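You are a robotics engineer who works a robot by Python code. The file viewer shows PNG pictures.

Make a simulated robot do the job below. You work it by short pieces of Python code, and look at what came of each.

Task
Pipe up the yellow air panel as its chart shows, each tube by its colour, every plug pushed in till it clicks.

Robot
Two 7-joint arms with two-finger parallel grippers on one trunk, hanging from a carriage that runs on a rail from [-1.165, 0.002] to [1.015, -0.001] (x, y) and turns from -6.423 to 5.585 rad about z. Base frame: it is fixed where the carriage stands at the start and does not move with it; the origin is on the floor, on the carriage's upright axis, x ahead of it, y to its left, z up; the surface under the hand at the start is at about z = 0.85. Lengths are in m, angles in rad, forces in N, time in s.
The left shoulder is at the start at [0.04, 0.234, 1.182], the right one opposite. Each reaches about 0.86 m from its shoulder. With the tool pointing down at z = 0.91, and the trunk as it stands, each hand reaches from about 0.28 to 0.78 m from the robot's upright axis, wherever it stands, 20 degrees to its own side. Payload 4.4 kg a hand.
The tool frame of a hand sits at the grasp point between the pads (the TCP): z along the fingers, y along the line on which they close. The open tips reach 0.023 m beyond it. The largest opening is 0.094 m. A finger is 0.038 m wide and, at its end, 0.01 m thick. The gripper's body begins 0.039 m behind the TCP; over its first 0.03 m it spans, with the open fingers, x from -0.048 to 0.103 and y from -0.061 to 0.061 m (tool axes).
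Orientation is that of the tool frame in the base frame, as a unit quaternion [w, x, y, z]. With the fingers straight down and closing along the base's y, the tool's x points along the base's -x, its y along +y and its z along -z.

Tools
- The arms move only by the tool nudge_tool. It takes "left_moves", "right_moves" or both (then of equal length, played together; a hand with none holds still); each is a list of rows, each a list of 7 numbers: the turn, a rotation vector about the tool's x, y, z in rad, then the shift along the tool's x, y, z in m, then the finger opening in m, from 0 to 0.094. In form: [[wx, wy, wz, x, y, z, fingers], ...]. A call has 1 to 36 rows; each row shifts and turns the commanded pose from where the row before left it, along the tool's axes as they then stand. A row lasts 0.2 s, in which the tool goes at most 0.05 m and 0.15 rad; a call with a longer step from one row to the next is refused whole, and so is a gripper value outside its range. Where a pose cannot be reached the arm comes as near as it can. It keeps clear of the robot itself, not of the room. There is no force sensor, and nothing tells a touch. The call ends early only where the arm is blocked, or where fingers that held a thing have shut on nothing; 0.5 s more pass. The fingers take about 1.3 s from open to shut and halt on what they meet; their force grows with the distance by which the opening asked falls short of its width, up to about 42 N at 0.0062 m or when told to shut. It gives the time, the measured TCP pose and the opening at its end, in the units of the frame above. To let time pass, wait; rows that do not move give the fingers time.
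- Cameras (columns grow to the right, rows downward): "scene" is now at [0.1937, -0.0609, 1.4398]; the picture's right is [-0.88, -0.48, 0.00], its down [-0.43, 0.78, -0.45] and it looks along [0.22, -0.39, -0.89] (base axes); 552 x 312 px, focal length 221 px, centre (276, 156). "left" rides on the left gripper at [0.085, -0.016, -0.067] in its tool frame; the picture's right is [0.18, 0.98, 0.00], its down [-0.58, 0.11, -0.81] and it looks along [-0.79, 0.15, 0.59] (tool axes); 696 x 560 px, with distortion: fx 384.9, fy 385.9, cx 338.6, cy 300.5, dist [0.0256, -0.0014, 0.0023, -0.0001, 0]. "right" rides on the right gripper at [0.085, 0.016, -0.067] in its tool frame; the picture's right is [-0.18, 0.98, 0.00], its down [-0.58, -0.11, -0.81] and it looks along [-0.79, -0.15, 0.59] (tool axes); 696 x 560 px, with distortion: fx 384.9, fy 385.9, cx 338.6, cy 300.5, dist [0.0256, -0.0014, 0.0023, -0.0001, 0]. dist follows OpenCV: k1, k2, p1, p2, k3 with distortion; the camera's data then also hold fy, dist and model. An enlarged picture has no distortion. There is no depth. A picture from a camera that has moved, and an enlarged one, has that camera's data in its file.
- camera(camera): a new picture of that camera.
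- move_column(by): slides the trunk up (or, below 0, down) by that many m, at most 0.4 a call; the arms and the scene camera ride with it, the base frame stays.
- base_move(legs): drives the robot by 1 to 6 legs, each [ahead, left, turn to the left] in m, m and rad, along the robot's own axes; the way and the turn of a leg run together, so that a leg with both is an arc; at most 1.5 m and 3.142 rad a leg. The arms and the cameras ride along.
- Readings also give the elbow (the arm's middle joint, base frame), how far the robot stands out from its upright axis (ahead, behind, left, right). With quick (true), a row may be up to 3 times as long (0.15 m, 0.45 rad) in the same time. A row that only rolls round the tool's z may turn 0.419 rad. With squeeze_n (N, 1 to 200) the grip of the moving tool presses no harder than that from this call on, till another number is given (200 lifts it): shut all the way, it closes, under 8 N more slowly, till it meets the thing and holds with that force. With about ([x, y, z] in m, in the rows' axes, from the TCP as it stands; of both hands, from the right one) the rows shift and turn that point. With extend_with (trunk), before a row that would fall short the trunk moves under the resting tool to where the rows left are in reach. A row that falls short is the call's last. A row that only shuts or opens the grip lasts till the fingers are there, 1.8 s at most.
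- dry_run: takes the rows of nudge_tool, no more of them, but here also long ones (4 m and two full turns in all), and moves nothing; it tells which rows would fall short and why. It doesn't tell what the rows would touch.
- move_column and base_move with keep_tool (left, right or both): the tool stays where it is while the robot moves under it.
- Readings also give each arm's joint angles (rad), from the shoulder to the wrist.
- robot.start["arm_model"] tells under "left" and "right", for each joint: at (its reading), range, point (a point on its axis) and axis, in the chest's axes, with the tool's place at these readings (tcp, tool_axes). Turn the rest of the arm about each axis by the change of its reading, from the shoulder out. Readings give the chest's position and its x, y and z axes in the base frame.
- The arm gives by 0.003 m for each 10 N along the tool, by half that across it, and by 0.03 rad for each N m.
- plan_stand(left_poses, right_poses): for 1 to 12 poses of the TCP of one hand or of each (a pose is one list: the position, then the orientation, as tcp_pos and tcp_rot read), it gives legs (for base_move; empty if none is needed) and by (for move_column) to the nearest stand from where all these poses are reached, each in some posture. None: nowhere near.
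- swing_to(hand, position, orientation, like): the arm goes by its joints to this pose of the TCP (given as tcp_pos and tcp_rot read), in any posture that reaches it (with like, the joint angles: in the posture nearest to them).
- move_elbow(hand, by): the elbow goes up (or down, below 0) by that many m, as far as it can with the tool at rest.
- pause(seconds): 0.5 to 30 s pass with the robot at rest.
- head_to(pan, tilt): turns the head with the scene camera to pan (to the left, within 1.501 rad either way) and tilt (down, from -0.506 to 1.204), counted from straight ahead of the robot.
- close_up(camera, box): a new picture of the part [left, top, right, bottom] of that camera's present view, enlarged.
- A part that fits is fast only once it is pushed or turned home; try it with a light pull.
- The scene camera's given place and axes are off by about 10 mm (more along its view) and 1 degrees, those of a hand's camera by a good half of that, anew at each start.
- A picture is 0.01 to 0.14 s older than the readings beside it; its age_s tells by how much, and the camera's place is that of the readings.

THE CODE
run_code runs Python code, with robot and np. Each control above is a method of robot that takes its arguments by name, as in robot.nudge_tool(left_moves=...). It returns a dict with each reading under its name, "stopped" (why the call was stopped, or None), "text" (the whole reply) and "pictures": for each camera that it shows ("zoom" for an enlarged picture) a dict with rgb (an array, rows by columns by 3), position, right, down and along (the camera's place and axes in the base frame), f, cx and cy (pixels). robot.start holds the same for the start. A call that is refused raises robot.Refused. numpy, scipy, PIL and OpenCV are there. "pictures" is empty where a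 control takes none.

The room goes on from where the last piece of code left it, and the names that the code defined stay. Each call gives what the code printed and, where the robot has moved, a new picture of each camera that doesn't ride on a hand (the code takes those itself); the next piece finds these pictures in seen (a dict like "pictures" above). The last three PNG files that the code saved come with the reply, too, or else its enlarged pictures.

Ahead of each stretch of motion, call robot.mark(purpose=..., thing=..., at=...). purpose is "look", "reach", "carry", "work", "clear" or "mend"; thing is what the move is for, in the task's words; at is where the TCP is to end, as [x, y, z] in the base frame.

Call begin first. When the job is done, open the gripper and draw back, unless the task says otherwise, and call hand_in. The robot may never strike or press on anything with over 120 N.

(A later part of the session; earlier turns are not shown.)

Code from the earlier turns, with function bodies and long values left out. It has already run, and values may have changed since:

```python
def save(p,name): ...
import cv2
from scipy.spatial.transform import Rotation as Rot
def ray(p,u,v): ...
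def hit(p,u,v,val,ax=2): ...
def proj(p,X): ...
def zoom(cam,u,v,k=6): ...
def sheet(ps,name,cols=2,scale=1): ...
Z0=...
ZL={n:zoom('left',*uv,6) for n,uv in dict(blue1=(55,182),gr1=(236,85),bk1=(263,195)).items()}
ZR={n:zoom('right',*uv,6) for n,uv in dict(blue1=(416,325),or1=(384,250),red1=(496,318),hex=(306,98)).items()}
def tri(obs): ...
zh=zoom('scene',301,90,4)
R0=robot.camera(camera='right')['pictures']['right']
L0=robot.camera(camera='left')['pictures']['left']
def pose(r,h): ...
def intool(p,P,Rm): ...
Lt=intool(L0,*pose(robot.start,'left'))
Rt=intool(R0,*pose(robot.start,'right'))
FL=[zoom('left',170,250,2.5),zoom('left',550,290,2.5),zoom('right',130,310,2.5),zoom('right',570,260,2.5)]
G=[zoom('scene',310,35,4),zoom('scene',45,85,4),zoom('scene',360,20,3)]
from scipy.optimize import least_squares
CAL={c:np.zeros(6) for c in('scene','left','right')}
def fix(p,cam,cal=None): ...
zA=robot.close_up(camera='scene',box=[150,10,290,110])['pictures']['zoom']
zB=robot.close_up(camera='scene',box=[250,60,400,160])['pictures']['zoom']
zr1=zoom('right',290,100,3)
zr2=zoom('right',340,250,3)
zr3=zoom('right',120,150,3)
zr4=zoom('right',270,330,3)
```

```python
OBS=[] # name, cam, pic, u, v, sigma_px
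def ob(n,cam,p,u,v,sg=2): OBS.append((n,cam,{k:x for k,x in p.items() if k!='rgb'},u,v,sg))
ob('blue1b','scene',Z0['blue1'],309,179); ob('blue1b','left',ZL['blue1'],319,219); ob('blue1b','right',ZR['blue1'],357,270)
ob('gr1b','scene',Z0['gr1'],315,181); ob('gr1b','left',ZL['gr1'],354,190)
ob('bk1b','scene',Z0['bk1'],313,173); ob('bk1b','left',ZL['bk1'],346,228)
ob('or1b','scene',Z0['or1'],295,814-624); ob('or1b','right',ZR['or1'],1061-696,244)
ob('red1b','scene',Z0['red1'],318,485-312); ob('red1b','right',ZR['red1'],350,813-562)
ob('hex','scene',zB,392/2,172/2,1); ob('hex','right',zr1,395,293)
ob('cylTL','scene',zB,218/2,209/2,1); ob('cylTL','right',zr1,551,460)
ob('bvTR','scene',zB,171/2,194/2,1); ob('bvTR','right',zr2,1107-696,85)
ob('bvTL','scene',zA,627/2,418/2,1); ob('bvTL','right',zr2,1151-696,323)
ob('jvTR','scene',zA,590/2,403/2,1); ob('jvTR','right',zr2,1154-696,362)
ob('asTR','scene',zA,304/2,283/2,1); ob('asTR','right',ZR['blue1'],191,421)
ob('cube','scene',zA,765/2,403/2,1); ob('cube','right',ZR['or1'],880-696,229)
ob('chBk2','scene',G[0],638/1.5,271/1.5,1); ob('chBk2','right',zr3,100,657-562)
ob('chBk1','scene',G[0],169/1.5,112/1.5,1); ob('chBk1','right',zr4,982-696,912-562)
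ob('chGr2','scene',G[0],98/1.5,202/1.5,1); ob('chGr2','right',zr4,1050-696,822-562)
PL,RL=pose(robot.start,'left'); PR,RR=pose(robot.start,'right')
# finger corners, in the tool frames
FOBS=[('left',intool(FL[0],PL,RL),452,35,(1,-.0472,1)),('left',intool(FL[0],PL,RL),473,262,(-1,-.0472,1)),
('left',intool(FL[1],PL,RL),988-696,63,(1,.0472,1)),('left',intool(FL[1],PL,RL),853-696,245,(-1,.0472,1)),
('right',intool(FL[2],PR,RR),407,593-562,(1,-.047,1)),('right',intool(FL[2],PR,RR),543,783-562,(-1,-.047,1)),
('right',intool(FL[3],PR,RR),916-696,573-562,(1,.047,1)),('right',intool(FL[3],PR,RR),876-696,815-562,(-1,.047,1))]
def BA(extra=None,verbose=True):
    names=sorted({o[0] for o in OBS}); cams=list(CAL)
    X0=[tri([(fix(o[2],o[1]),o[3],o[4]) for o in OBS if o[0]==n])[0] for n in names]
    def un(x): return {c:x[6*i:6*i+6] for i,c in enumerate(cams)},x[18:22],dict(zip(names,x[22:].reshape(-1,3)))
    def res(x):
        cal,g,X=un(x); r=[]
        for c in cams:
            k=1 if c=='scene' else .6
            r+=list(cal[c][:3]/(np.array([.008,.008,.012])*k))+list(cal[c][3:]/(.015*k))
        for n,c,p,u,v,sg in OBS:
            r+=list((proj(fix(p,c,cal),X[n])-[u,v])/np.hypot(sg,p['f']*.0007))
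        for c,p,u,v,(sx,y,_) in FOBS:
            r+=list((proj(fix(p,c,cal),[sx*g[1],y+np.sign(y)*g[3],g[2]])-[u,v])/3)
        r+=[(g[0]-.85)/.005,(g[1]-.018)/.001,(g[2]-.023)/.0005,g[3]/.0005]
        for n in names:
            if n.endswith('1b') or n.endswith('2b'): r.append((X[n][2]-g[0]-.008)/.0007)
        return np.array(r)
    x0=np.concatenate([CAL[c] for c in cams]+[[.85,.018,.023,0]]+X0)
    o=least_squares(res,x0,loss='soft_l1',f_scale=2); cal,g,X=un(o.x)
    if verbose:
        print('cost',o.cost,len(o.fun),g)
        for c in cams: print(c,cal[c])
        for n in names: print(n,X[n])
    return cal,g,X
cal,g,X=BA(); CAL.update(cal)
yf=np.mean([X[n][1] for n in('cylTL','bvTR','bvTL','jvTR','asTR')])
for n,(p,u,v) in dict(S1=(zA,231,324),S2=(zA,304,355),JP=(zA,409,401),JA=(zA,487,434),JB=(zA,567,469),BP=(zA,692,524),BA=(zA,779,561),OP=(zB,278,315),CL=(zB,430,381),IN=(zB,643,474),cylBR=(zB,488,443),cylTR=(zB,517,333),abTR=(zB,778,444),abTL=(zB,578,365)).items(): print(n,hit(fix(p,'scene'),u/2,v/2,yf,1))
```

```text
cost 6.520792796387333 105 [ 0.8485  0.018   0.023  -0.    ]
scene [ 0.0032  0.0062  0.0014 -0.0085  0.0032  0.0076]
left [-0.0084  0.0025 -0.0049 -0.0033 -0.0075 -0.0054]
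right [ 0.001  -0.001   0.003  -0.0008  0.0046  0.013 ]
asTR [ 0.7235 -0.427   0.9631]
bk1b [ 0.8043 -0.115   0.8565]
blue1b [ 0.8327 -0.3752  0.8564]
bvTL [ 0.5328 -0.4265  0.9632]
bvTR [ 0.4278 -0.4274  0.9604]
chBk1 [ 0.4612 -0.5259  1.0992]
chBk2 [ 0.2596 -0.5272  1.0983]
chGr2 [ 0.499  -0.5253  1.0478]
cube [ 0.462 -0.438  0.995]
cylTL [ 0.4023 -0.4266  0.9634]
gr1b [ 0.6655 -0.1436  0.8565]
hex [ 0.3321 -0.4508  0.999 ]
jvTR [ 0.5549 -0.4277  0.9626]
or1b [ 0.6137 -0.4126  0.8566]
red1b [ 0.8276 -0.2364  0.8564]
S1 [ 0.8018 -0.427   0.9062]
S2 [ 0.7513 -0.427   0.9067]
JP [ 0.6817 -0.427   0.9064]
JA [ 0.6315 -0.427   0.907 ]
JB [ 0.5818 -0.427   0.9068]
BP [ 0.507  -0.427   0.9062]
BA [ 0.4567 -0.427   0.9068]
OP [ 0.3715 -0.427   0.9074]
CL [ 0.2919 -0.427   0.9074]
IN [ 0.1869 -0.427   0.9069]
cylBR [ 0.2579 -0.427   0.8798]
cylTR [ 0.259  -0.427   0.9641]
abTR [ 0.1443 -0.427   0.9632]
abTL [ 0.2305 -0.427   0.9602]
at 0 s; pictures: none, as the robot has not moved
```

```python
for nm,T,pts in (('right',Rt,[(62,406),(608,357)]),('left',Lt,[(143,329),(625,376)])):
    for uv in pts: print(nm,'rail',hit(fix(T,nm),*uv,-0.039))
sR=intool(fix(G[0],'scene'),PR,RR)
for n,uv,y in [('tipL',(330,358),.056),('tipR',(447,398),.056),('railTL',(345,52),.05),('railTR',(540,107),.05),('railBR',(523,190),.05),('housL',(352,20),.045),('knob',(324,12),0),('knob',(324,12),0.02)]: print(n,hit(sR,uv[0]/1.5,uv[1]/1.5,y,1))
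AM=robot.start['arm_model']
def fk(h,q,allp=False):
    m=AM[h]; Rm=np.eye(3); t=np.zeros(3); pts=[]; axs=[]
    for i in range(7):
        a=np.array(m['axis'][i]); a=a/np.linalg.norm(a); p=np.array(m['point'][i])
        pts.append(Rm@p+t); axs.append(Rm@a)
        Ri=Rot.from_rotvec(a*(q[i]-m['at'][i])).as_matrix()
        t=t+Rm@(p-Ri@p); Rm=Rm@Ri
    P=Rm@np.array(m['tcp'])+t; Rt_=Rm@np.array(m['tool_axes']).T
    return (P,Rt_,np.array(pts),np.array(axs)) if allp else (P,Rt_)
def ik(h,P,Rm,q0,w=0.02,qref=None):
    rg=np.array(AM[h]['range']); qref=q0 if qref is None else qref
    def f(q):
        p,r=fk(h,q); return np.concatenate([(p-P)*10,Rot.from_matrix(r@Rm.T).as_rotvec()*3,w*(q-qref)])
    o=least_squares(f,np.clip(q0,rg[:,0]+.02,rg[:,1]-.02),bounds=(rg[:,0],rg[:,1])); return o.x,np.linalg.norm(o.fun[:6])
RD=np.diag([-1.,1,-1])
def Rz(a): return Rot.from_rotvec([0,0,a]).as_matrix()
print(fk('left',np.zeros(7),True))
def chest(Pw,yaw,x0,zc):
    Rb=Rz(-np.pi/2); return Rb.T@(np.array(Pw)-[x0,0,zc]),Rb.T@Rz(yaw)@RD
TL=[((.84,-.377,.873),-.15),((.80,-.40,.923),-np.pi/2),((.47,-.35,.873),-.3),((.58,-.40,.923),-np.pi/2),((.835,-.236,.873),.2),((.81,-.115,.873),0),((.457,-.40,.923),-np.pi/2),((.67,-.144,.873),0)]
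TR=[((.29,-.25,.873),-3.4),((.68,-.40,.923),-np.pi/2),((.08,-.275,.873),-3.1),((-.08,-.15,.93),-3.1),((.37,-.40,.923),-np.pi/2),((.285,-.345,.873),-2.85),((.25,-.15,.873),-3.1),((.187,-.40,.923),-np.pi/2),((.115,-.225,.873),-2.9),((.507,-.40,.923),-np.pi/2)]
for zc in(1.3,1.42):
  for h,T in(('left',TL),('right',TR)):
    for Pw,yaw in T:
        P,Rm=chest(Pw,yaw,.5,zc); rg=np.array(AM[h]['range'])
        q,e=ik(h,P,Rm,np.array([.3,.9,-.5,1.7,1.5,-1.0,0]),qref=np.array([.3,.9,-.3,1.5,1.,-1.0,0])); print(zc,h,Pw,yaw,q.round(2),round(e,3),fk(h,q,True)[2][3].round(2))
```

```text
right rail [ 0.0269 -0.0438 -0.039 ]
right rail [ 0.0262  0.0443 -0.039 ]
left rail [ 0.0253 -0.046  -0.039 ]
left rail [ 0.0257  0.0451 -0.039 ]
tipL [-0.0207  0.056   0.0259]
tipR [0.0176 0.056  0.0247]
railTL [-0.0269  0.05   -0.0582]
railTR [ 0.0247  0.05   -0.0597]
railBR [ 0.025   0.05   -0.0389]
housL [-0.0279  0.045  -0.063 ]
knob [-0.0555  0.     -0.0358]
knob [-0.0466  0.02   -0.0478]
(array([ 0.04  ,  0.2343, -0.862 ]), array([[-1.    ,  0.    , -0.0001],
       [ 0.    ,  1.    ,  0.    ],
       [ 0.0001,  0.    , -1.    ]]), array([[ 0.04  ,  0.1614,  0.    ],
       [ 0.04  ,  0.2344,  0.    ],
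       [ 0.04  ,  0.2343, -0.1124],
       [ 0.0713,  0.2344, -0.3745],
       [ 0.04  ,  0.2344, -0.4787],
       [ 0.04  ,  0.2343, -0.7   ],
       [ 0.04  ,  0.2344, -0.755 ]]), array([[ 0.    , -1.    ,  0.    ],
       [ 1.    ,  0.    , -0.0001],
       [ 0.0001, -0.    ,  1.    ],
       [-0.0001, -1.    , -0.0001],
       [ 0.    , -0.0001,  1.    ],
       [-0.0001, -1.    , -0.0001],
       [ 0.0001, -0.    ,  1.    ]]))
1.3 left (0.84, -0.377, 0.873) -0.15 [-0.02  0.39 -0.    1.97  0.42 -1.91  1.58] 0.0 [ 0.06  0.38 -0.35]
1.3 left (0.8, -0.4, 0.923) -1.5707963267948966 [ 0.27  0.8  -0.54  2.03  0.84 -1.76  0.71] 0.0 [ 0.14  0.49 -0.25]
1.3 left (0.47, -0.35, 0.873) -0.3 [ 0.04 -0.24 -0.57  1.8  -0.2  -1.95  1.78] 0.0 [ 0.08  0.13 -0.36]
1.3 left (0.58, -0.4, 0.923) -1.5707963267948966 [ 0.4   0.28 -0.77  1.95  0.53 -2.01  0.93] 0.0 [ 0.2   0.32 -0.33]
1.3 left (0.835, -0.236, 0.873) 0.2 [-0.36  0.02  0.34  2.3   0.15 -1.96  1.52] 0.0 [-0.07  0.25 -0.36]
1.3 left (0.81, -0.115, 0.873) 0 [-0.75 -0.11  0.37  2.49  0.17 -1.75  1.26] 0.0 [-0.19  0.2  -0.29]
1.3 left (0.457, -0.4, 0.923) -1.5707963267948966 [ 0.46 -0.   -0.89  1.73  0.39 -2.01  1.  ] 0.0 [ 0.22  0.21 -0.33]
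1.3 left (0.67, -0.144, 0.873) 0 [-0.74 -0.23 -0.13  2.47 -0.26 -1.74  1.47] 0.0 [-0.18  0.15 -0.29]
1.3 right (0.29, -0.25, 0.873) -3.4 [-0.36 -0.19  0.03  2.32 -0.18 -1.94  1.66] 0.0 [-0.06 -0.16 -0.36]
1.3 right (0.68, -0.4, 0.923) -1.5707963267948966 [ 0.54 -0.32 -0.95  1.33  0.29 -1.89  1.06] 0.0 [ 0.24 -0.09 -0.29]
1.3 right (0.08, -0.275, 0.873) -3.1 [-0.32  0.37  0.34  2.12  0.47 -1.88  1.44] 0.0 [-0.04 -0.38 -0.34]
1.3 right (-0.08, -0.15, 0.93) -3.1 [-0.71  2.11 -0.86  2.05  2.43  0.1   1.01] 0.001 [ 0.17 -0.57  0.12]
1.3 right (0.37, -0.4, 0.923) -1.5707963267948966 [ 0.38  0.39 -0.72  2.    0.59 -1.98  0.89] 0.0 [ 0.19 -0.36 -0.32]
1.3 right (0.285, -0.345, 0.873) -2.85 [-0.07  0.17 -0.19  2.1   0.17 -2.    1.55] 0.0 [ 0.05 -0.29 -0.37]
1.3 right (0.25, -0.15, 0.873) -3.1 [-0.68 -0.11  0.12  2.49 -0.01 -1.8   1.36] 0.0 [-0.17 -0.2  -0.31]
1.3 right (0.187, -0.4, 0.923) -1.5707963267948966 [ 0.26  0.83 -0.53  2.02  0.86 -1.73  0.69] 0.0 [ 0.13 -0.5  -0.25]
1.3 right (0.115, -0.225, 0.873) -2.9 [-0.48  0.33  0.32  2.26  0.45 -1.84  1.31] 0.0 [-0.1  -0.36 -0.33]
1.3 right (0.507, -0.4, 0.923) -1.5707963267948966 [ 0.46  0.09 -0.88  1.81  0.45 -2.01  1.01] 0.0 [ 0.22 -0.25 -0.33]
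1.42 left (0.84, -0.377, 0.873) -0.15 [-0.05  0.35 -0.08  1.65  0.35 -1.56  1.52] 0.0 [ 0.05  0.36 -0.35]
1.42 left (0.8, -0.4, 0.923) -1.5707963267948966 [ 0.17  0.68 -0.58  1.76  0.66 -1.52  0.56] 0.0 [ 0.12  0.46 -0.29]
1.42 left (0.47, -0.35, 0.873) -0.3 [ 0.02 -0.2  -0.54  1.48 -0.16 -1.6   1.82] 0.0 [ 0.07  0.14 -0.36]
1.42 left (0.58, -0.4, 0.923) -1.5707963267948966 [ 0.28  0.24 -0.78  1.68  0.37 -1.7   0.79] 0.0 [ 0.16  0.3  -0.35]
1.42 left (0.835, -0.236, 0.873) 0.2 [-0.41  0.04  0.27  1.96  0.14 -1.58  1.54] 0.0 [-0.08  0.26 -0.36]
1.42 left (0.81, -0.115, 0.873) 0 [-0.72 -0.1   0.31  2.12  0.13 -1.41  1.25] 0.0 [-0.18  0.21 -0.3 ]
1.42 left (0.457, -0.4, 0.923) -1.5707963267948966 [ 0.35 -0.02 -0.88  1.46  0.26 -1.69  0.88] 0.0 [ 0.19  0.2  -0.34]
1.42 left (0.67, -0.144, 0.873) 0 [-0.7  -0.25 -0.02  2.1  -0.21 -1.39  1.46] 0.0 [-0.17  0.14 -0.3 ]
1.42 right (0.29, -0.25, 0.873) -3.4 [-0.39 -0.17  0.07  1.98 -0.13 -1.57  1.7 ] 0.0 [-0.07 -0.17 -0.35]
1.42 right (0.68, -0.4, 0.923) -1.5707963267948966 [ 0.47 -0.34 -0.95  1.01  0.2  -1.55  0.98] 0.0 [ 0.21 -0.09 -0.3 ]
1.42 right (0.08, -0.275, 0.873) -3.1 [-0.33  0.36  0.21  1.79  0.4  -1.52  1.42] 0.0 [-0.05 -0.37 -0.34]
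1.42 right (-0.08, -0.15, 0.93) -3.1 [-0.23  1.6  -1.03  1.79  1.06 -0.35  2.09] 0.001 [ 0.05 -0.61 -0.02]
1.42 right (0.37, -0.4, 0.923) -1.5707963267948966 [ 0.25  0.35 -0.73  1.73  0.43 -1.68  0.75] 0.0 [ 0.15 -0.34 -0.34]
1.42 right (0.285, -0.345, 0.873) -2.85 [-0.12  0.17 -0.22  1.78  0.14 -1.62  1.52] 0.0 [ 0.03 -0.29 -0.37]
1.42 right (0.25, -0.15, 0.873) -3.1 [-0.66 -0.12  0.13  2.11 -0.01 -1.44  1.35] 0.0 [-0.16 -0.19 -0.31]
1.42 right (0.187, -0.4, 0.923) -1.5707963267948966 [ 0.16  0.7  -0.57  1.75  0.68 -1.5   0.55] 0.0 [ 0.11 -0.46 -0.29]
1.42 right (0.115, -0.225, 0.873) -2.9 [-0.48  0.32  0.18  1.93  0.36 -1.49  1.27] 0.0 [-0.1  -0.36 -0.33]
1.42 right (0.507, -0.4, 0.923) -1.5707963267948966 [ 0.32  0.06 -0.85  1.54  0.28 -1.71  0.85] 0.0 [ 0.18 -0.23 -0.35]
at 0 s; pictures: none, as the robot has not moved
```

```python
def quat(Rm):
    x,y,z,w=Rot.from_matrix(Rm).as_quat(); return [float(w),float(x),float(y),float(z)]
def P7(P,yaw): return [float(a) for a in P]+quat(Rz(yaw)@RD)
r=robot.plan_stand(left_poses=[P7(*t) for t in TL],right_poses=[P7(*t) for t in TR]); print(r['text'])
r=robot.plan_stand(left_poses=[P7(*t) for t in TL[:5]],right_poses=[P7(*t) for t in TR[:6]]); print(r['text'])
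for h,P,yaw in(('left',(.30,.33,1.06),1.45),('right',(.25,-.2,1.04),-1.8)):
    q,e=ik(h,np.array(P)-[0,0,1.44],Rz(yaw)@RD,np.array([.3,.9,-.5,1.7,1.5,-1.0,0]),qref=np.array([.0,.6,-.3,1.5,.6,-1.3,1.5])); print(h,q,e,fk(h,q,True)[2][3])
```

```text
legs: [[0.5263, -0.0007, 0.0], [0.0, 0.0, -1.571]]
by: 0.2
legs: [[0.3763, -0.0005, 0.0], [0.0, 0.0, -1.047]]
by: 0.1
left [-0.1957  0.6915 -0.1017  2.2783  0.6825 -1.8709  1.9692] 0.000209952149129452 [ 0.014   0.4708 -0.291 ]
right [-0.2221  0.3906 -0.3786  2.3869  0.2953 -2.0071  2.3998] 0.00048552756572477375 [-0.0089 -0.3663 -0.3485]
at 0 s; pictures: scene
```

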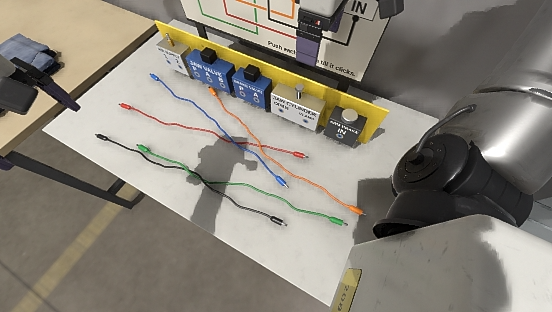

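```python
from scipy.spatial.transform import Slerp
ST={'r':robot.start}
def upd(r,show=True):
    ST['r']=r
    if show:
        print('t',r['t'],'stopped',r['stopped'])
        for h in('left','right'):
            P,Rm=pose(r,h); print(h,P,'yaw/tilt',Rot.from_matrix(Rm@RD).as_euler('ZYX'),'w',r[h+'_grip_width'],r[h+'_joint angles'],'elbow',r[h+'_elbow'])
    return r
def rows_from(P0,R0,poses):
    rows=[]; P,Rm=P0,R0
    for Pn,Rn,g in poses:
        rows.append([float(a) for a in list(Rot.from_matrix(Rm.T@Rn).as_rotvec())+list(Rm.T@(Pn-P))+[g]]); P,Rm=Pn,Rn
    return rows
def line(P0,R0,P1,R1,g,n):
    sl=Slerp([0,1],Rot.from_matrix([R0,R1])); P1=np.array(P1,float)
    return [(P0+(P1-P0)*t,sl(t).as_matrix(),g) for t in np.linspace(0,1,n+1)[1:]]
robot.mark(purpose='reach',thing='tubes in front of the air panel',at=[0.30,-0.25,1.04])
r=upd(robot.move_column(by=0.25,keep_tool='left')); print(r['text'])
PL,RL=pose(r,'left'); PR,RR=pose(r,'right')
lm=rows_from(PL,RL,line(PL,RL,(.30,.30,1.07),Rz(1.45)@RD,.04,14)); rm=rows_from(PR,RR,line(PR,RR,(.24,-.2,1.03),Rz(-1.8)@RD,.04,14))
print(robot.dry_run(left_moves=lm,right_moves=rm)['text'])
```

```text
t 4.2 stopped None
left [ 0.5548 -0.0469  1.2025] yaw/tilt [0. 0. 0.] w 0.0943 [1.288, 0.099, -1.34, 1.326, 1.248, -1.691, 1.176] elbow [0.4062, 0.2392, 1.3315]
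right [ 0.2959 -0.4251  1.4275] yaw/tilt [0.    0.002 0.   ] w 0.0941 [0.379, 2.121, -0.187, 2.269, 2.114, -1.422, 0.499] elbow [-0.0004, -0.5592, 1.6219]
t: 4.2
left_tcp_pos: [0.5548, -0.0469, 1.2025]
left_tcp_rot: [0.0, 0.0, 1.0, 0.0]
left_grip_width: 0.0943
left_joint angles: [1.288, 0.099, -1.34, 1.326, 1.248, -1.691, 1.176]
left_elbow: [0.4062, 0.2392, 1.3315]
right_tcp_pos: [0.2959, -0.4251, 1.4275]
right_tcp_rot: [-0.001, 0.0, 1.0, 0.0]
right_grip_width: 0.0941
right_joint angles: [0.379, 2.121, -0.187, 2.269, 2.114, -1.422, 0.499]
right_elbow: [-0.0004, -0.5592, 1.6219]
trunk travel left (down, up): [-0.569, 0.201]
robot x, y, heading: [0.003, -0.0011, 0.001]
stands out: [0.605, 0.094, 0.314, 0.64]
chest position: [-0.0002, 0.0002, 1.4317]
chest axes: [[1.0, 0.0, 0.0], [0.0, 1.0, 0.0], [0.0, 0.0, 1.0]]
head pan, tilt: [-1.066, 1.103]
right hand would fall short: row 4, 5, 6, 7, 8, 9, 10, 11, 12, 13, 14 (row 4: joint 4 at its end (1 is at the shoulder); short by 0.009 m and 0.035 rad; another posture of the arm reaches the last pose; with extend_with the robot looks for a place from which the rows are in reach)
at 4 s; pictures: scene
```

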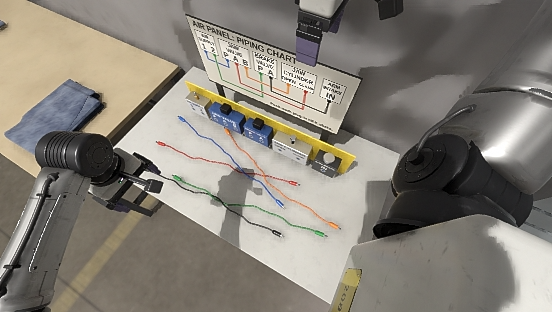

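```python
s1=seen['scene']
zc=robot.close_up(camera='scene',box=[175,10,375,135])['pictures']['zoom']; sheet([zc],'a.png',1,2.2)
def bez(P0,R0,C,P1,R1,g,n):
    sl=Slerp([0,1],Rot.from_matrix([R0,R1])); P1=np.array(P1,float); C=np.array(C,float)
    return [((1-t)**2*P0+2*t*(1-t)*C+t*t*P1,sl(t).as_matrix(),g) for t in np.linspace(0,1,n+1)[1:]]
lm=rows_from(PL,RL,line(PL,RL,(.30,.30,1.07),Rz(1.45)@RD,.04,15)); rm=rows_from(PR,RR,bez(PR,RR,(.33,-.33,1.2),(.24,-.2,1.01),Rz(-1.8)@RD,.04,15))
d=robot.dry_run(left_moves=lm,right_moves=rm); print(d['text'],[k for k in d])
R1=robot.camera(camera='right')['pictures']['right']; save(R1,'b.png')
PORT={n:np.array([x,-.427,.9068]) for n,x in dict(S1=.8018,S2=.7515,JP=.6817,JA=.6317,JB=.5817,BP=.5068,BA=.4568,OP=.3717,CL=.2918,IN=.1869).items()}
def zat(cam,full,Xw,k=6):
    u,v=proj(fix(full,cam),Xw); return zoom(cam,u,v,k)
ZP1={n:zat('scene',s1,PORT[n],8) for n in PORT}
sheet(list(ZP1.values()),'c.png',3)
```

```text
every row is in reach ['stopped', 'text', 'every row is in reach', 'pictures']
at 4 s; pictures: scene, a.png, b.png, c.png
```

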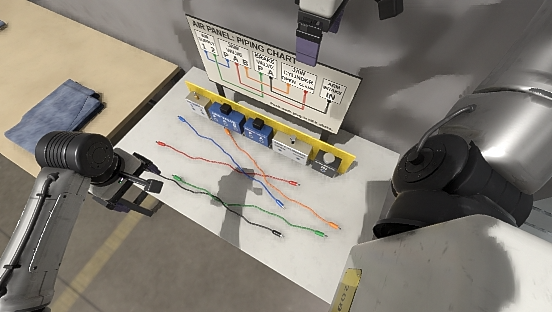

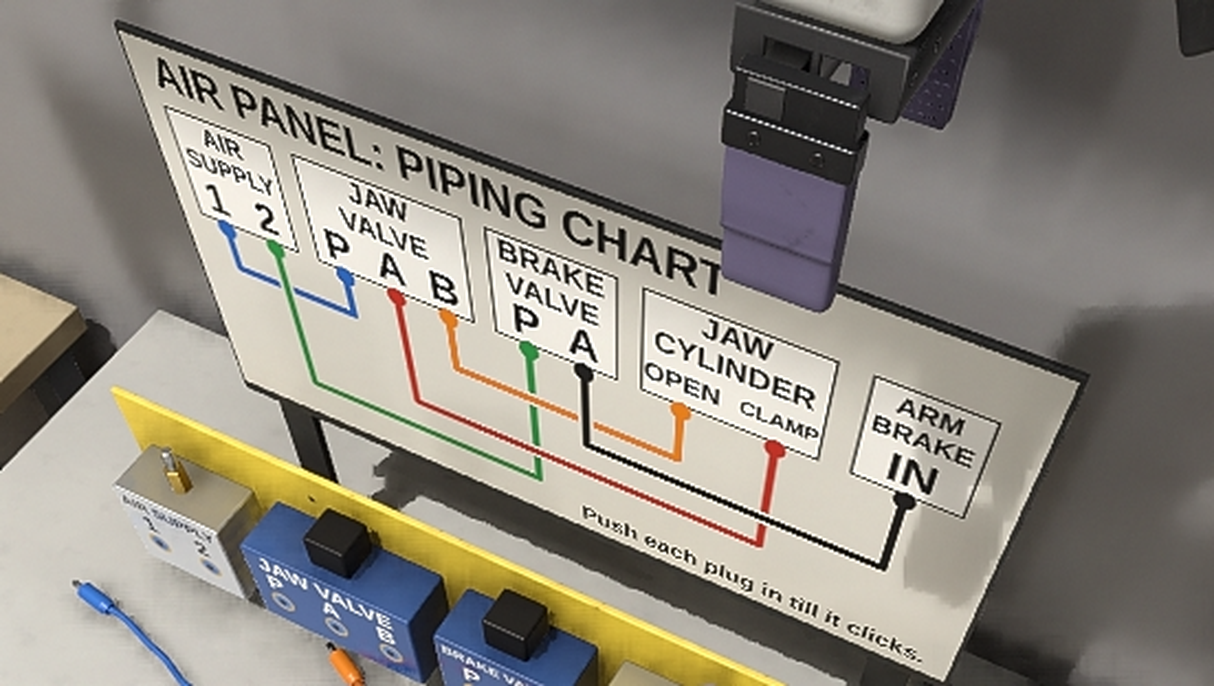

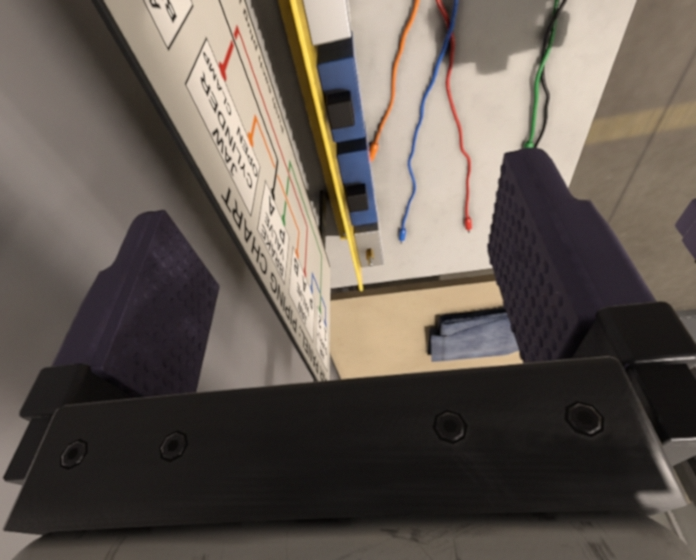

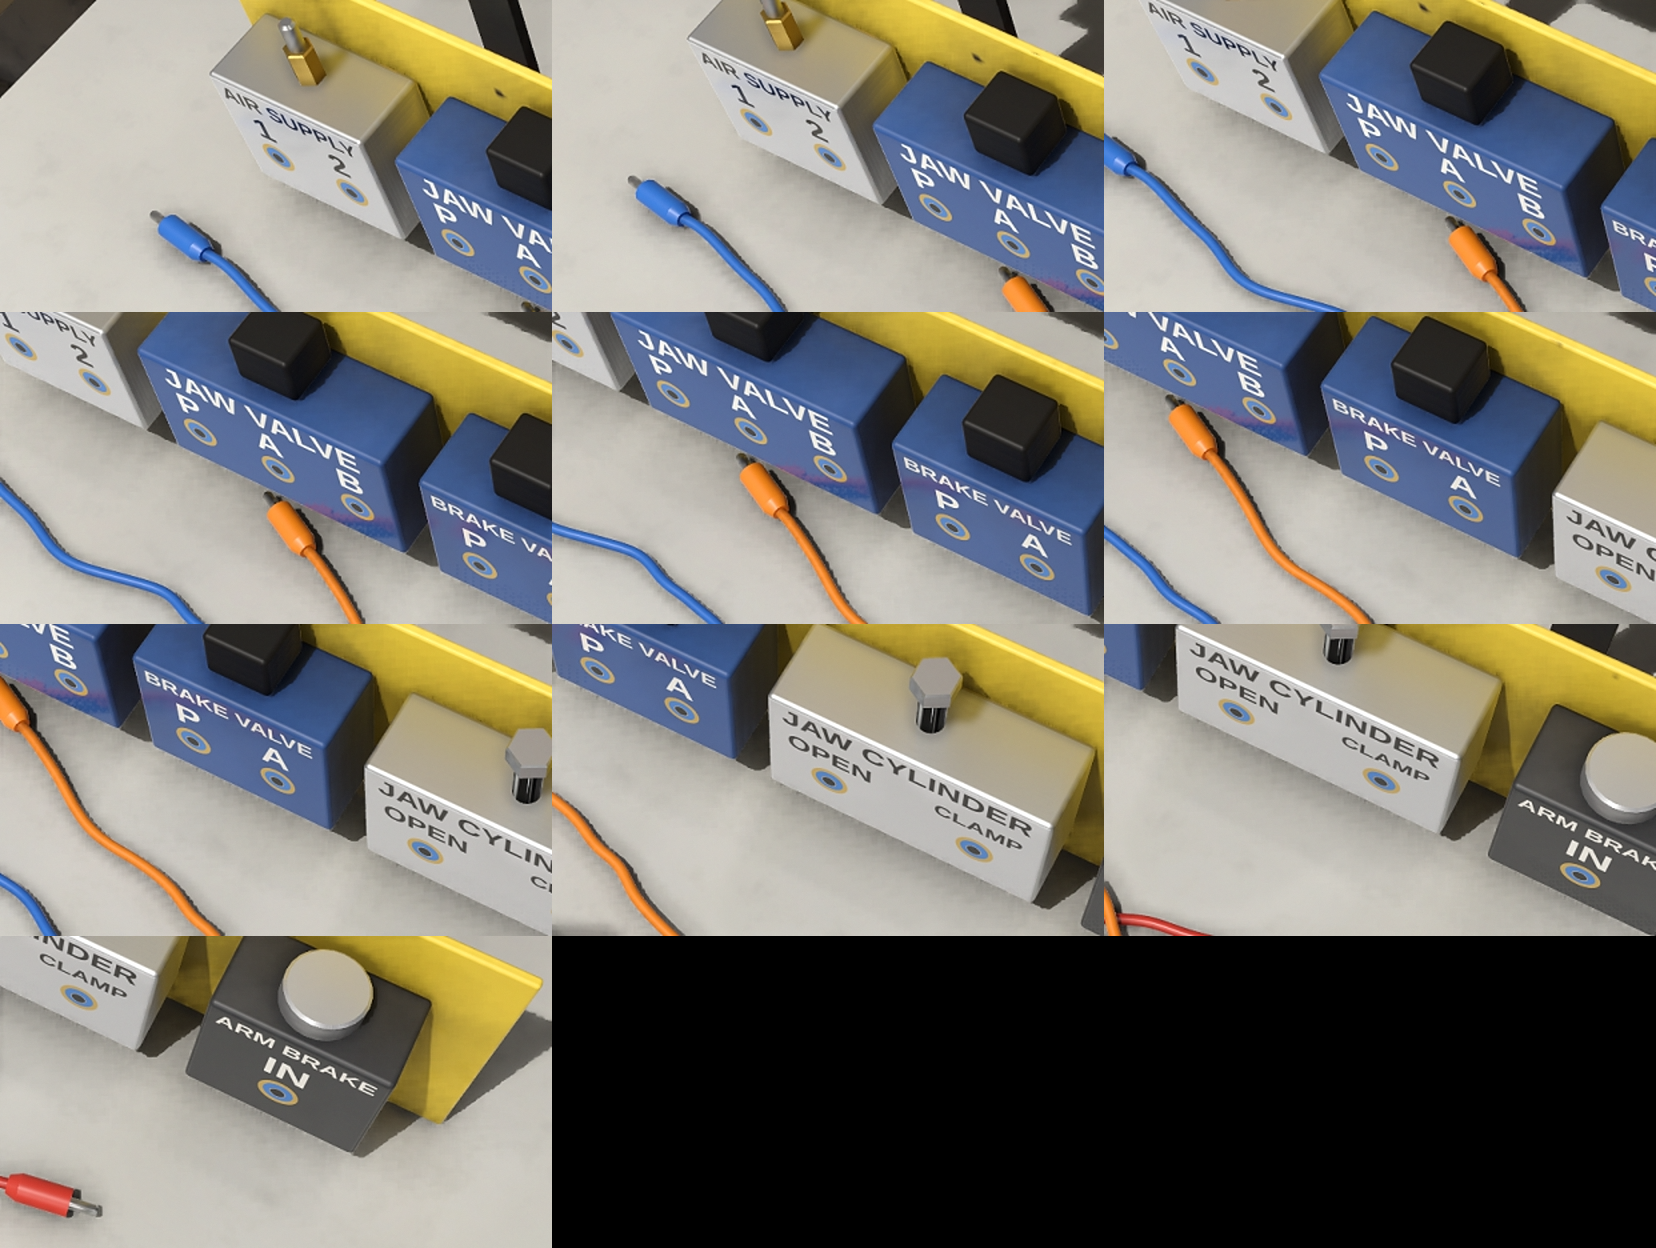

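```python
robot.mark(purpose='reach',thing='tube plugs',at=[0.24,-0.2,1.01])
r=upd(robot.nudge_tool(left_moves=lm,right_moves=rm)); print(r['stands out'],r['chest position'],list(r['pictures']))
R2=robot.camera(camera='right')['pictures']['right']; L2=robot.camera(camera='left')['pictures']['left']; sheet([R2,L2],'a.png')
```

```text
t 8.4 stopped stopped in row 10 (right hand): the arm was blocked; the commanded pose is now the measured one
left [0.4175 0.1395 1.1357] yaw/tilt [ 0.7707 -0.0019 -0.0008] w 0.0399 [0.983, 0.674, -1.272, 2.077, 1.127, -1.703, 2.072] elbow [0.3025, 0.4448, 1.263]
right [ 0.2997 -0.3168  1.2006] yaw/tilt [-0.9532 -0.0062  0.001 ] w 0.0404 [0.449, 1.265, -0.613, 2.512, 1.288, -1.709, 2.028] elbow [0.1188, -0.5865, 1.3249]
[0.47, 0.094, 0.519, 0.662] [-0.0003, 0.0001, 1.4306] []
at 8 s; pictures: scene, a.png
```

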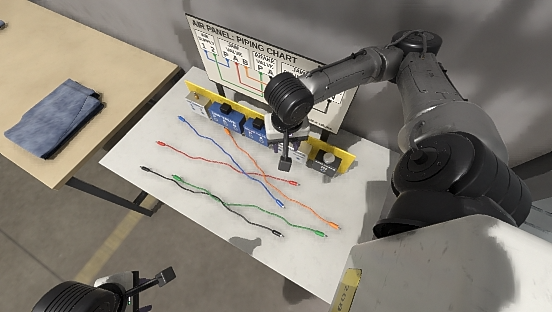

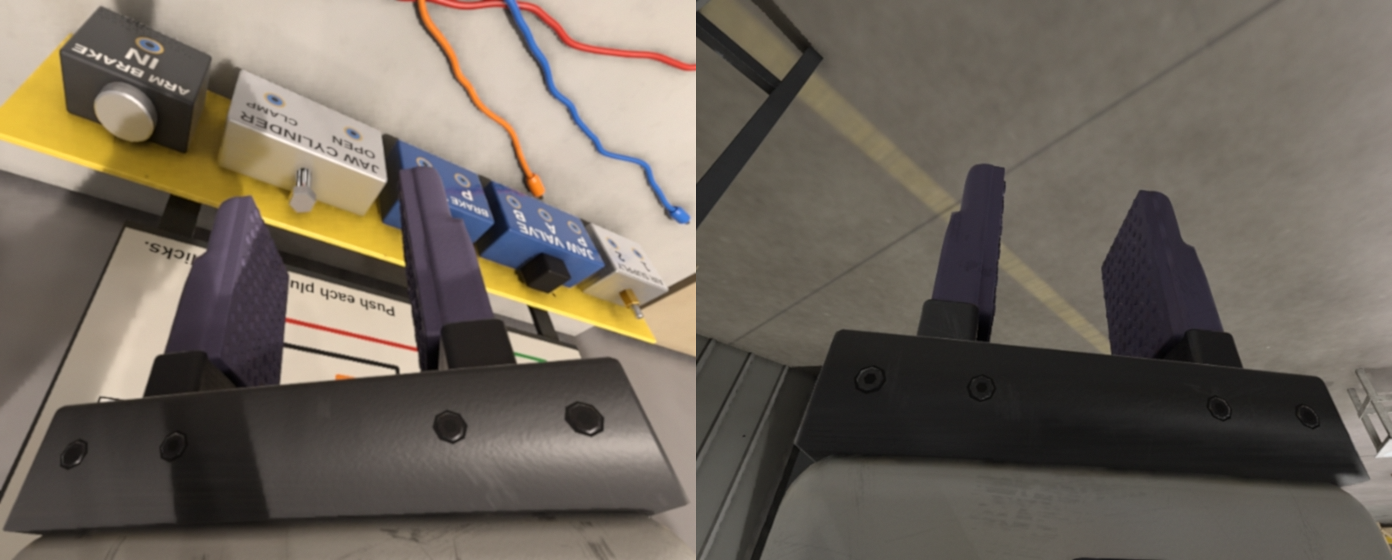

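```python
s2=seen['scene']
zc2=robot.close_up(camera='scene',box=[175,10,375,135])['pictures']['zoom']; sheet([zc,zc2],'a.png',1,1.8)
for n,uv in dict(TL=(117,22),TR=(1088,378),BR=(948,693),BL=(246,385)).items(): print(n,hit(fix(zc,'scene'),uv[0]/2.2,uv[1]/2.2,-.526,1))
q=np.array(r['right_joint angles']); print(fk('right',q,True)[2]+r['chest position'])
path=bez(PR,RR,(.33,-.33,1.2),(.24,-.2,1.01),Rz(-1.8)@RD,.04,15)
for k in (8,9):
    qq,e=ik('right',path[k][0]-r['chest position'],path[k][1],q); print(k+1,path[k][0],e,qq,(fk('right',qq,True)[2]+r['chest position'])[3:6])
ZR2={n:zat('right',R2,PORT[n],6) for n in PORT if n!='BA'}
sheet(list(ZR2.values()),'b.png',3,.6)
```

```text
TL [ 0.752  -0.526   1.2775]
TR [ 0.1975 -0.526   1.2778]
BR [ 0.194  -0.526   1.0078]
BL [ 0.7537 -0.526   1.0108]
[[ 0.0397 -0.1613  1.4306]
 [ 0.0397 -0.2342  1.4306]
 [ 0.0544 -0.3414  1.4001]
 [ 0.1191 -0.586   1.3247]
 [ 0.195  -0.5083  1.3304]
 [ 0.2986 -0.3151  1.3608]
 [ 0.2988 -0.3152  1.3058]]
9 [ 0.2921 -0.2984  1.168 ] 0.0024191255989004946 [ 0.3924  1.1941 -0.6639  2.5133  1.1732 -1.7119  2.1873] [[ 0.122  -0.5754  1.2962]
 [ 0.1946 -0.4946  1.2988]
 [ 0.2926 -0.2985  1.3299]]
10 [ 0.2862 -0.2828  1.1408] 9.880570735846358e-05 [ 0.3401  1.1255 -0.706   2.5059  1.0634 -1.7208  2.3251] [[ 0.1221 -0.5635  1.2692]
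 [ 0.1921 -0.4803  1.2697]
 [ 0.2864 -0.2828  1.3028]]
at 8 s; pictures: a.png, b.png
```

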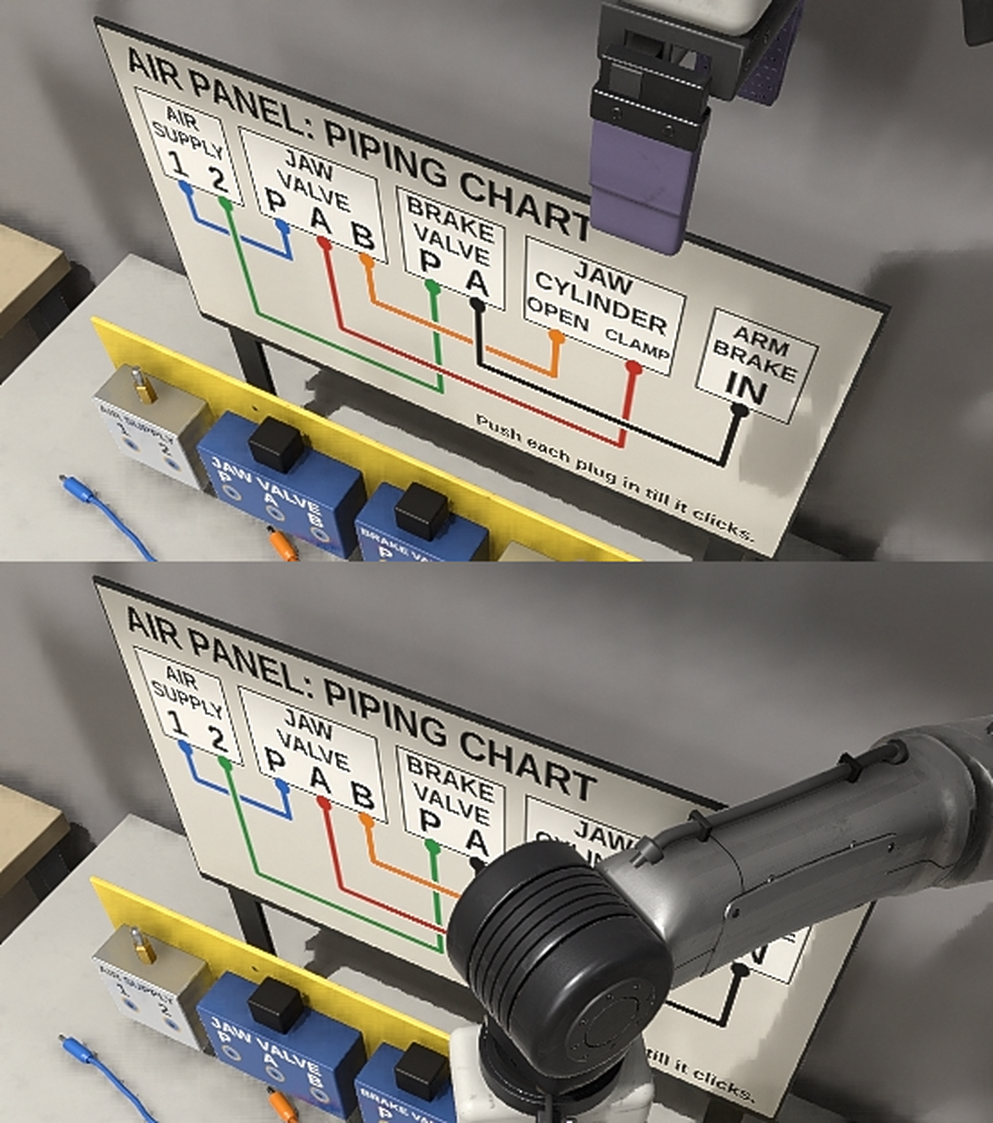

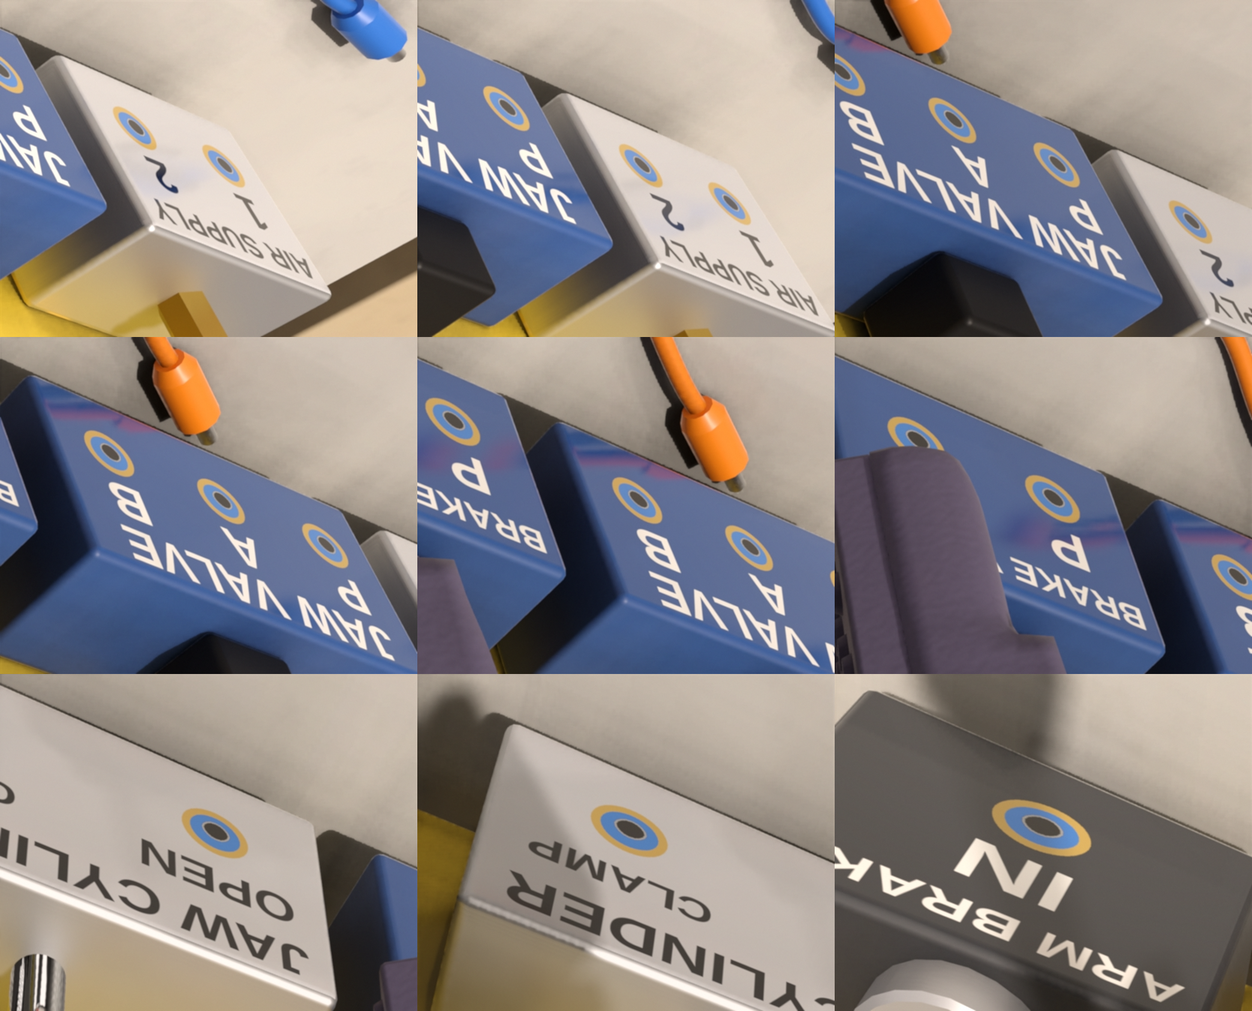

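```python
print('table back corner',hit(fix(zc,'scene'),160/2.2,312/2.2,.8485))
robot.mark(purpose='mend',thing='right arm, clear of the chart',at=[0.0,-0.436,1.2])
r=upd(robot.base_move(legs=[[0,0,-0.75]])); print(r['robot x, y, heading'],r['stands out'],r['chest position'])
R3=robot.camera(camera='right')['pictures']['right']; L3=robot.camera(camera='left')['pictures']['left']; sheet([R3,L3],'a.png')
```

```text
table back corner [ 1.0181 -0.6759  0.8485]
t 10.9 stopped None
left [ 0.4014 -0.1809  1.1351] yaw/tilt [ 0.024 -0.002 -0.002] w 0.0399 [0.981, 0.674, -1.272, 2.075, 1.127, -1.702, 2.072] elbow [0.5236, 0.1184, 1.2667]
right [ 0.0064 -0.4362  1.1993] yaw/tilt [-1.6981 -0.0041  0.0017] w 0.0404 [0.447, 1.267, -0.611, 2.51, 1.286, -1.709, 2.028] elbow [-0.3078, -0.5137, 1.3272]
[-0.0013, 0.0026, -0.746] [0.47, 0.094, 0.518, 0.662] [-0.0001, 0.0001, 1.4308]
at 11 s; pictures: scene, a.png
```

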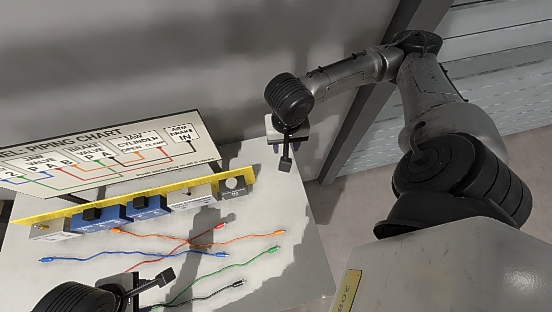

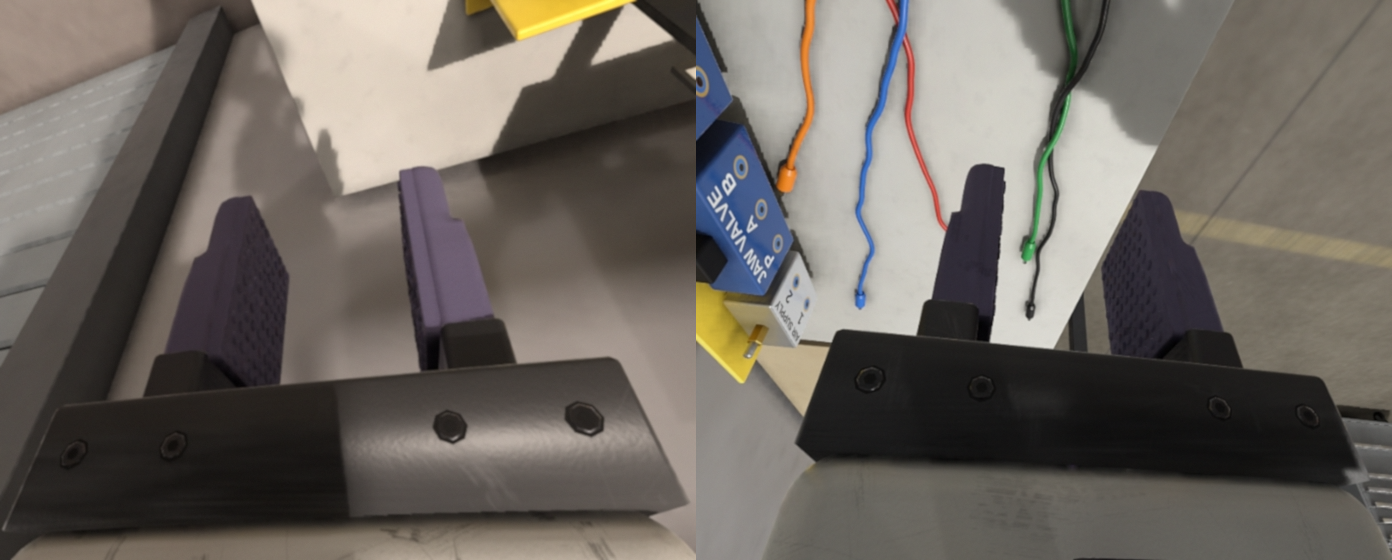

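```python
def projN(p,Xs):
    d=np.asarray(Xs)-p['position']; z=d@p['along']
    return np.stack([p['cx']+p['f']*(d@p['right'])/z,p['cy']+p.get('fy',p['f'])*(d@p['down'])/z],-1)
def rectify(p,C,ex,ey,hw,hh,res):
    a=np.arange(-round(hw/res),round(hw/res)+1)*res; b=np.arange(-round(hh/res),round(hh/res)+1)*res
    A,B=np.meshgrid(a,b); uv=projN(p,np.array(C)+A[...,None]*np.array(ex)+B[...,None]*np.array(ey)).astype(np.float32)
    return cv2.remap(p['rgb'],uv[...,0]-.5,uv[...,1]-.5,cv2.INTER_CUBIC)
def findport(p,cam,C,win=.008):
    pf=fix(p,cam); res=.0001
    im=rectify(pf,C,(-1,0,0),(0,0,-1),.009+win,.009+win,res); f=im.astype(np.float32)
    ft=(f[...,2]-f[...,0])/(f.sum(2)+30)
    a=np.arange(-90,91)*res; rr=np.hypot(*np.meshgrid(a,a))
    T=np.where(rr<.0035,0,np.where(rr<.0066,1,-1)).astype(np.float32); M=(rr<.0083).astype(np.float32)
    sc=np.nan_to_num(cv2.matchTemplate(ft,T,cv2.TM_CCOEFF_NORMED,mask=M),posinf=0,neginf=0); j,i=np.unravel_index(sc.argmax(),sc.shape)
    n=round(win/res); Xp=np.array(C)+np.array([-(i-n)*res,0,-(j-n)*res])
    im=im.copy(); cv2.circle(im,(int(i+90),int(j+90)),66,(255,0,0),1); cv2.circle(im,(int(i+90),int(j+90)),2,(255,0,0),-1)
    return Xp,projN(pf,Xp),float(sc.max()),im
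PO=[] # port, cam, view id, pic, uv
def addports(cam,vid,zs,thr=.8,name='p.png'):
    ims=[]
    for n,p in zs.items():
        Xp,uv,sc,im=findport(p,cam,PORT[n]); ims.append(im)
        ok=sc>thr
        if ok: PO.append((n,cam,vid,{k:x for k,x in p.items() if k!='rgb'},uv))
        print(vid,n,((Xp-PORT[n])*1000).round(1),round(sc,2),'' if ok else 'skip',end=' | ')
    print(); return ims
def shootports(cam,names=None,k=6):
    full=robot.camera(camera=cam)['pictures'][cam]; H,W=full['rgb'].shape[:2]; out={}
    pf=fix(full,cam)
    for n in (names or PORT):
        if (PORT[n]-pf['position'])@pf['along']<.03: continue
        u,v=proj(pf,PORT[n]); dist=np.linalg.norm(PORT[n]-pf['position'])
        if 8<u<W-8 and 8<v<H-8: out[n]=zoom(cam,u,v,k if dist>.2 else 4)
    return out
ims=addports('scene','s1',ZP1)+addports('right','R2',ZR2)+addports('scene','s0',{n:(zA if i<7 else zB) for i,n in enumerate(PORT)})
ims+=addports('scene','s3',shootports('scene'))+addports('left','L3',shootports('left'))
sheet(ims,'a.png',9,.5)
```

```text
s1 S1 [-1.4  0.  -0.5] 0.73 skip | s1 S2 [-1.1  0.  -0.5] 0.72 skip | s1 JP [-1.1  0.  -0.4] 0.72 skip | s1 JA [-1.2  0.  -0.3] 0.71 skip | s1 JB [-1.   0.  -0.2] 0.71 skip | s1 BP [-1.   0.  -0.2] 0.72 skip | s1 BA [-1.   0.  -0.1] 0.7 skip | s1 OP [-0.8  0.   0. ] 0.67 skip | s1 CL [-0.9  0.   0.1] 0.7 skip | s1 IN [-1.   0.   0.2] 0.68 skip | 
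R2 S1 [-3.6  0.   1.6] 0.28 skip | R2 S2 [-5.3  0.  -2. ] 0.25 skip | R2 JP [ 8.   0.  -6.2] 0.39 skip | R2 JA [ 8.   0.  -6.4] 0.43 skip | R2 JB [ 7.5  0.  -6.3] 0.42 skip | R2 BP [ 5.3  0.  -6.5] 0.44 skip | R2 OP [ 3.5  0.  -6.3] 0.4 skip | R2 CL [ 1.5  0.  -6.5] 0.41 skip | R2 IN [-0.5  0.  -6.5] 0.43 skip | 
s0 S1 [-0.6  0.  -0.5] 0.67 skip | s0 S2 [-0.4  0.  -0.5] 0.74 skip | s0 JP [-0.3  0.  -0.4] 0.76 skip | s0 JA [-0.4  0.  -0.4] 0.77 skip | s0 JB [-0.4  0.  -0.3] 0.77 skip | s0 BP [-0.4  0.  -0.2] 0.79 skip | s0 BA [-0.3  0.  -0.2] 0.78 skip | s0 OP [-0.1  0.   0. ] 0.79 skip | s0 CL [-0.3  0.   0.1] 0.79 skip | s0 IN [-0.4  0.   0.2] 0.78 skip | 
s3 S1 [ 1.3  0.  -5.9] 0.64 skip | s3 S2 [ 1.2  0.  -5.7] 0.63 skip | s3 JP [ 0.9  0.  -5.5] 0.65 skip | s3 JA [ 0.3  0.  -5.3] 0.64 skip | s3 JB [ 0.2  0.  -5.1] 0.56 skip | s3 BP [-0.3  0.  -4.9] 0.67 skip | s3 BA [-0.6  0.  -4.7] 0.66 skip | s3 OP [-0.8  0.  -4.4] 0.65 skip | s3 CL [-1.4  0.  -4. ] 0.72 skip | s3 IN [-1.9  0.  -3.7] 0.71 skip | 
L3 S1 [ 3.2  0.  -6.1] 0.52 skip | L3 S2 [ 3.5  0.  -5. ] 0.48 skip | L3 JP [ 2.7  0.  -4.5] 0.46 skip | L3 JA [ 2.1  0.  -4.1] 0.45 skip | L3 JB [ 1.5  0.  -3.6] 0.45 skip |
at 11 s; pictures: a.png
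```

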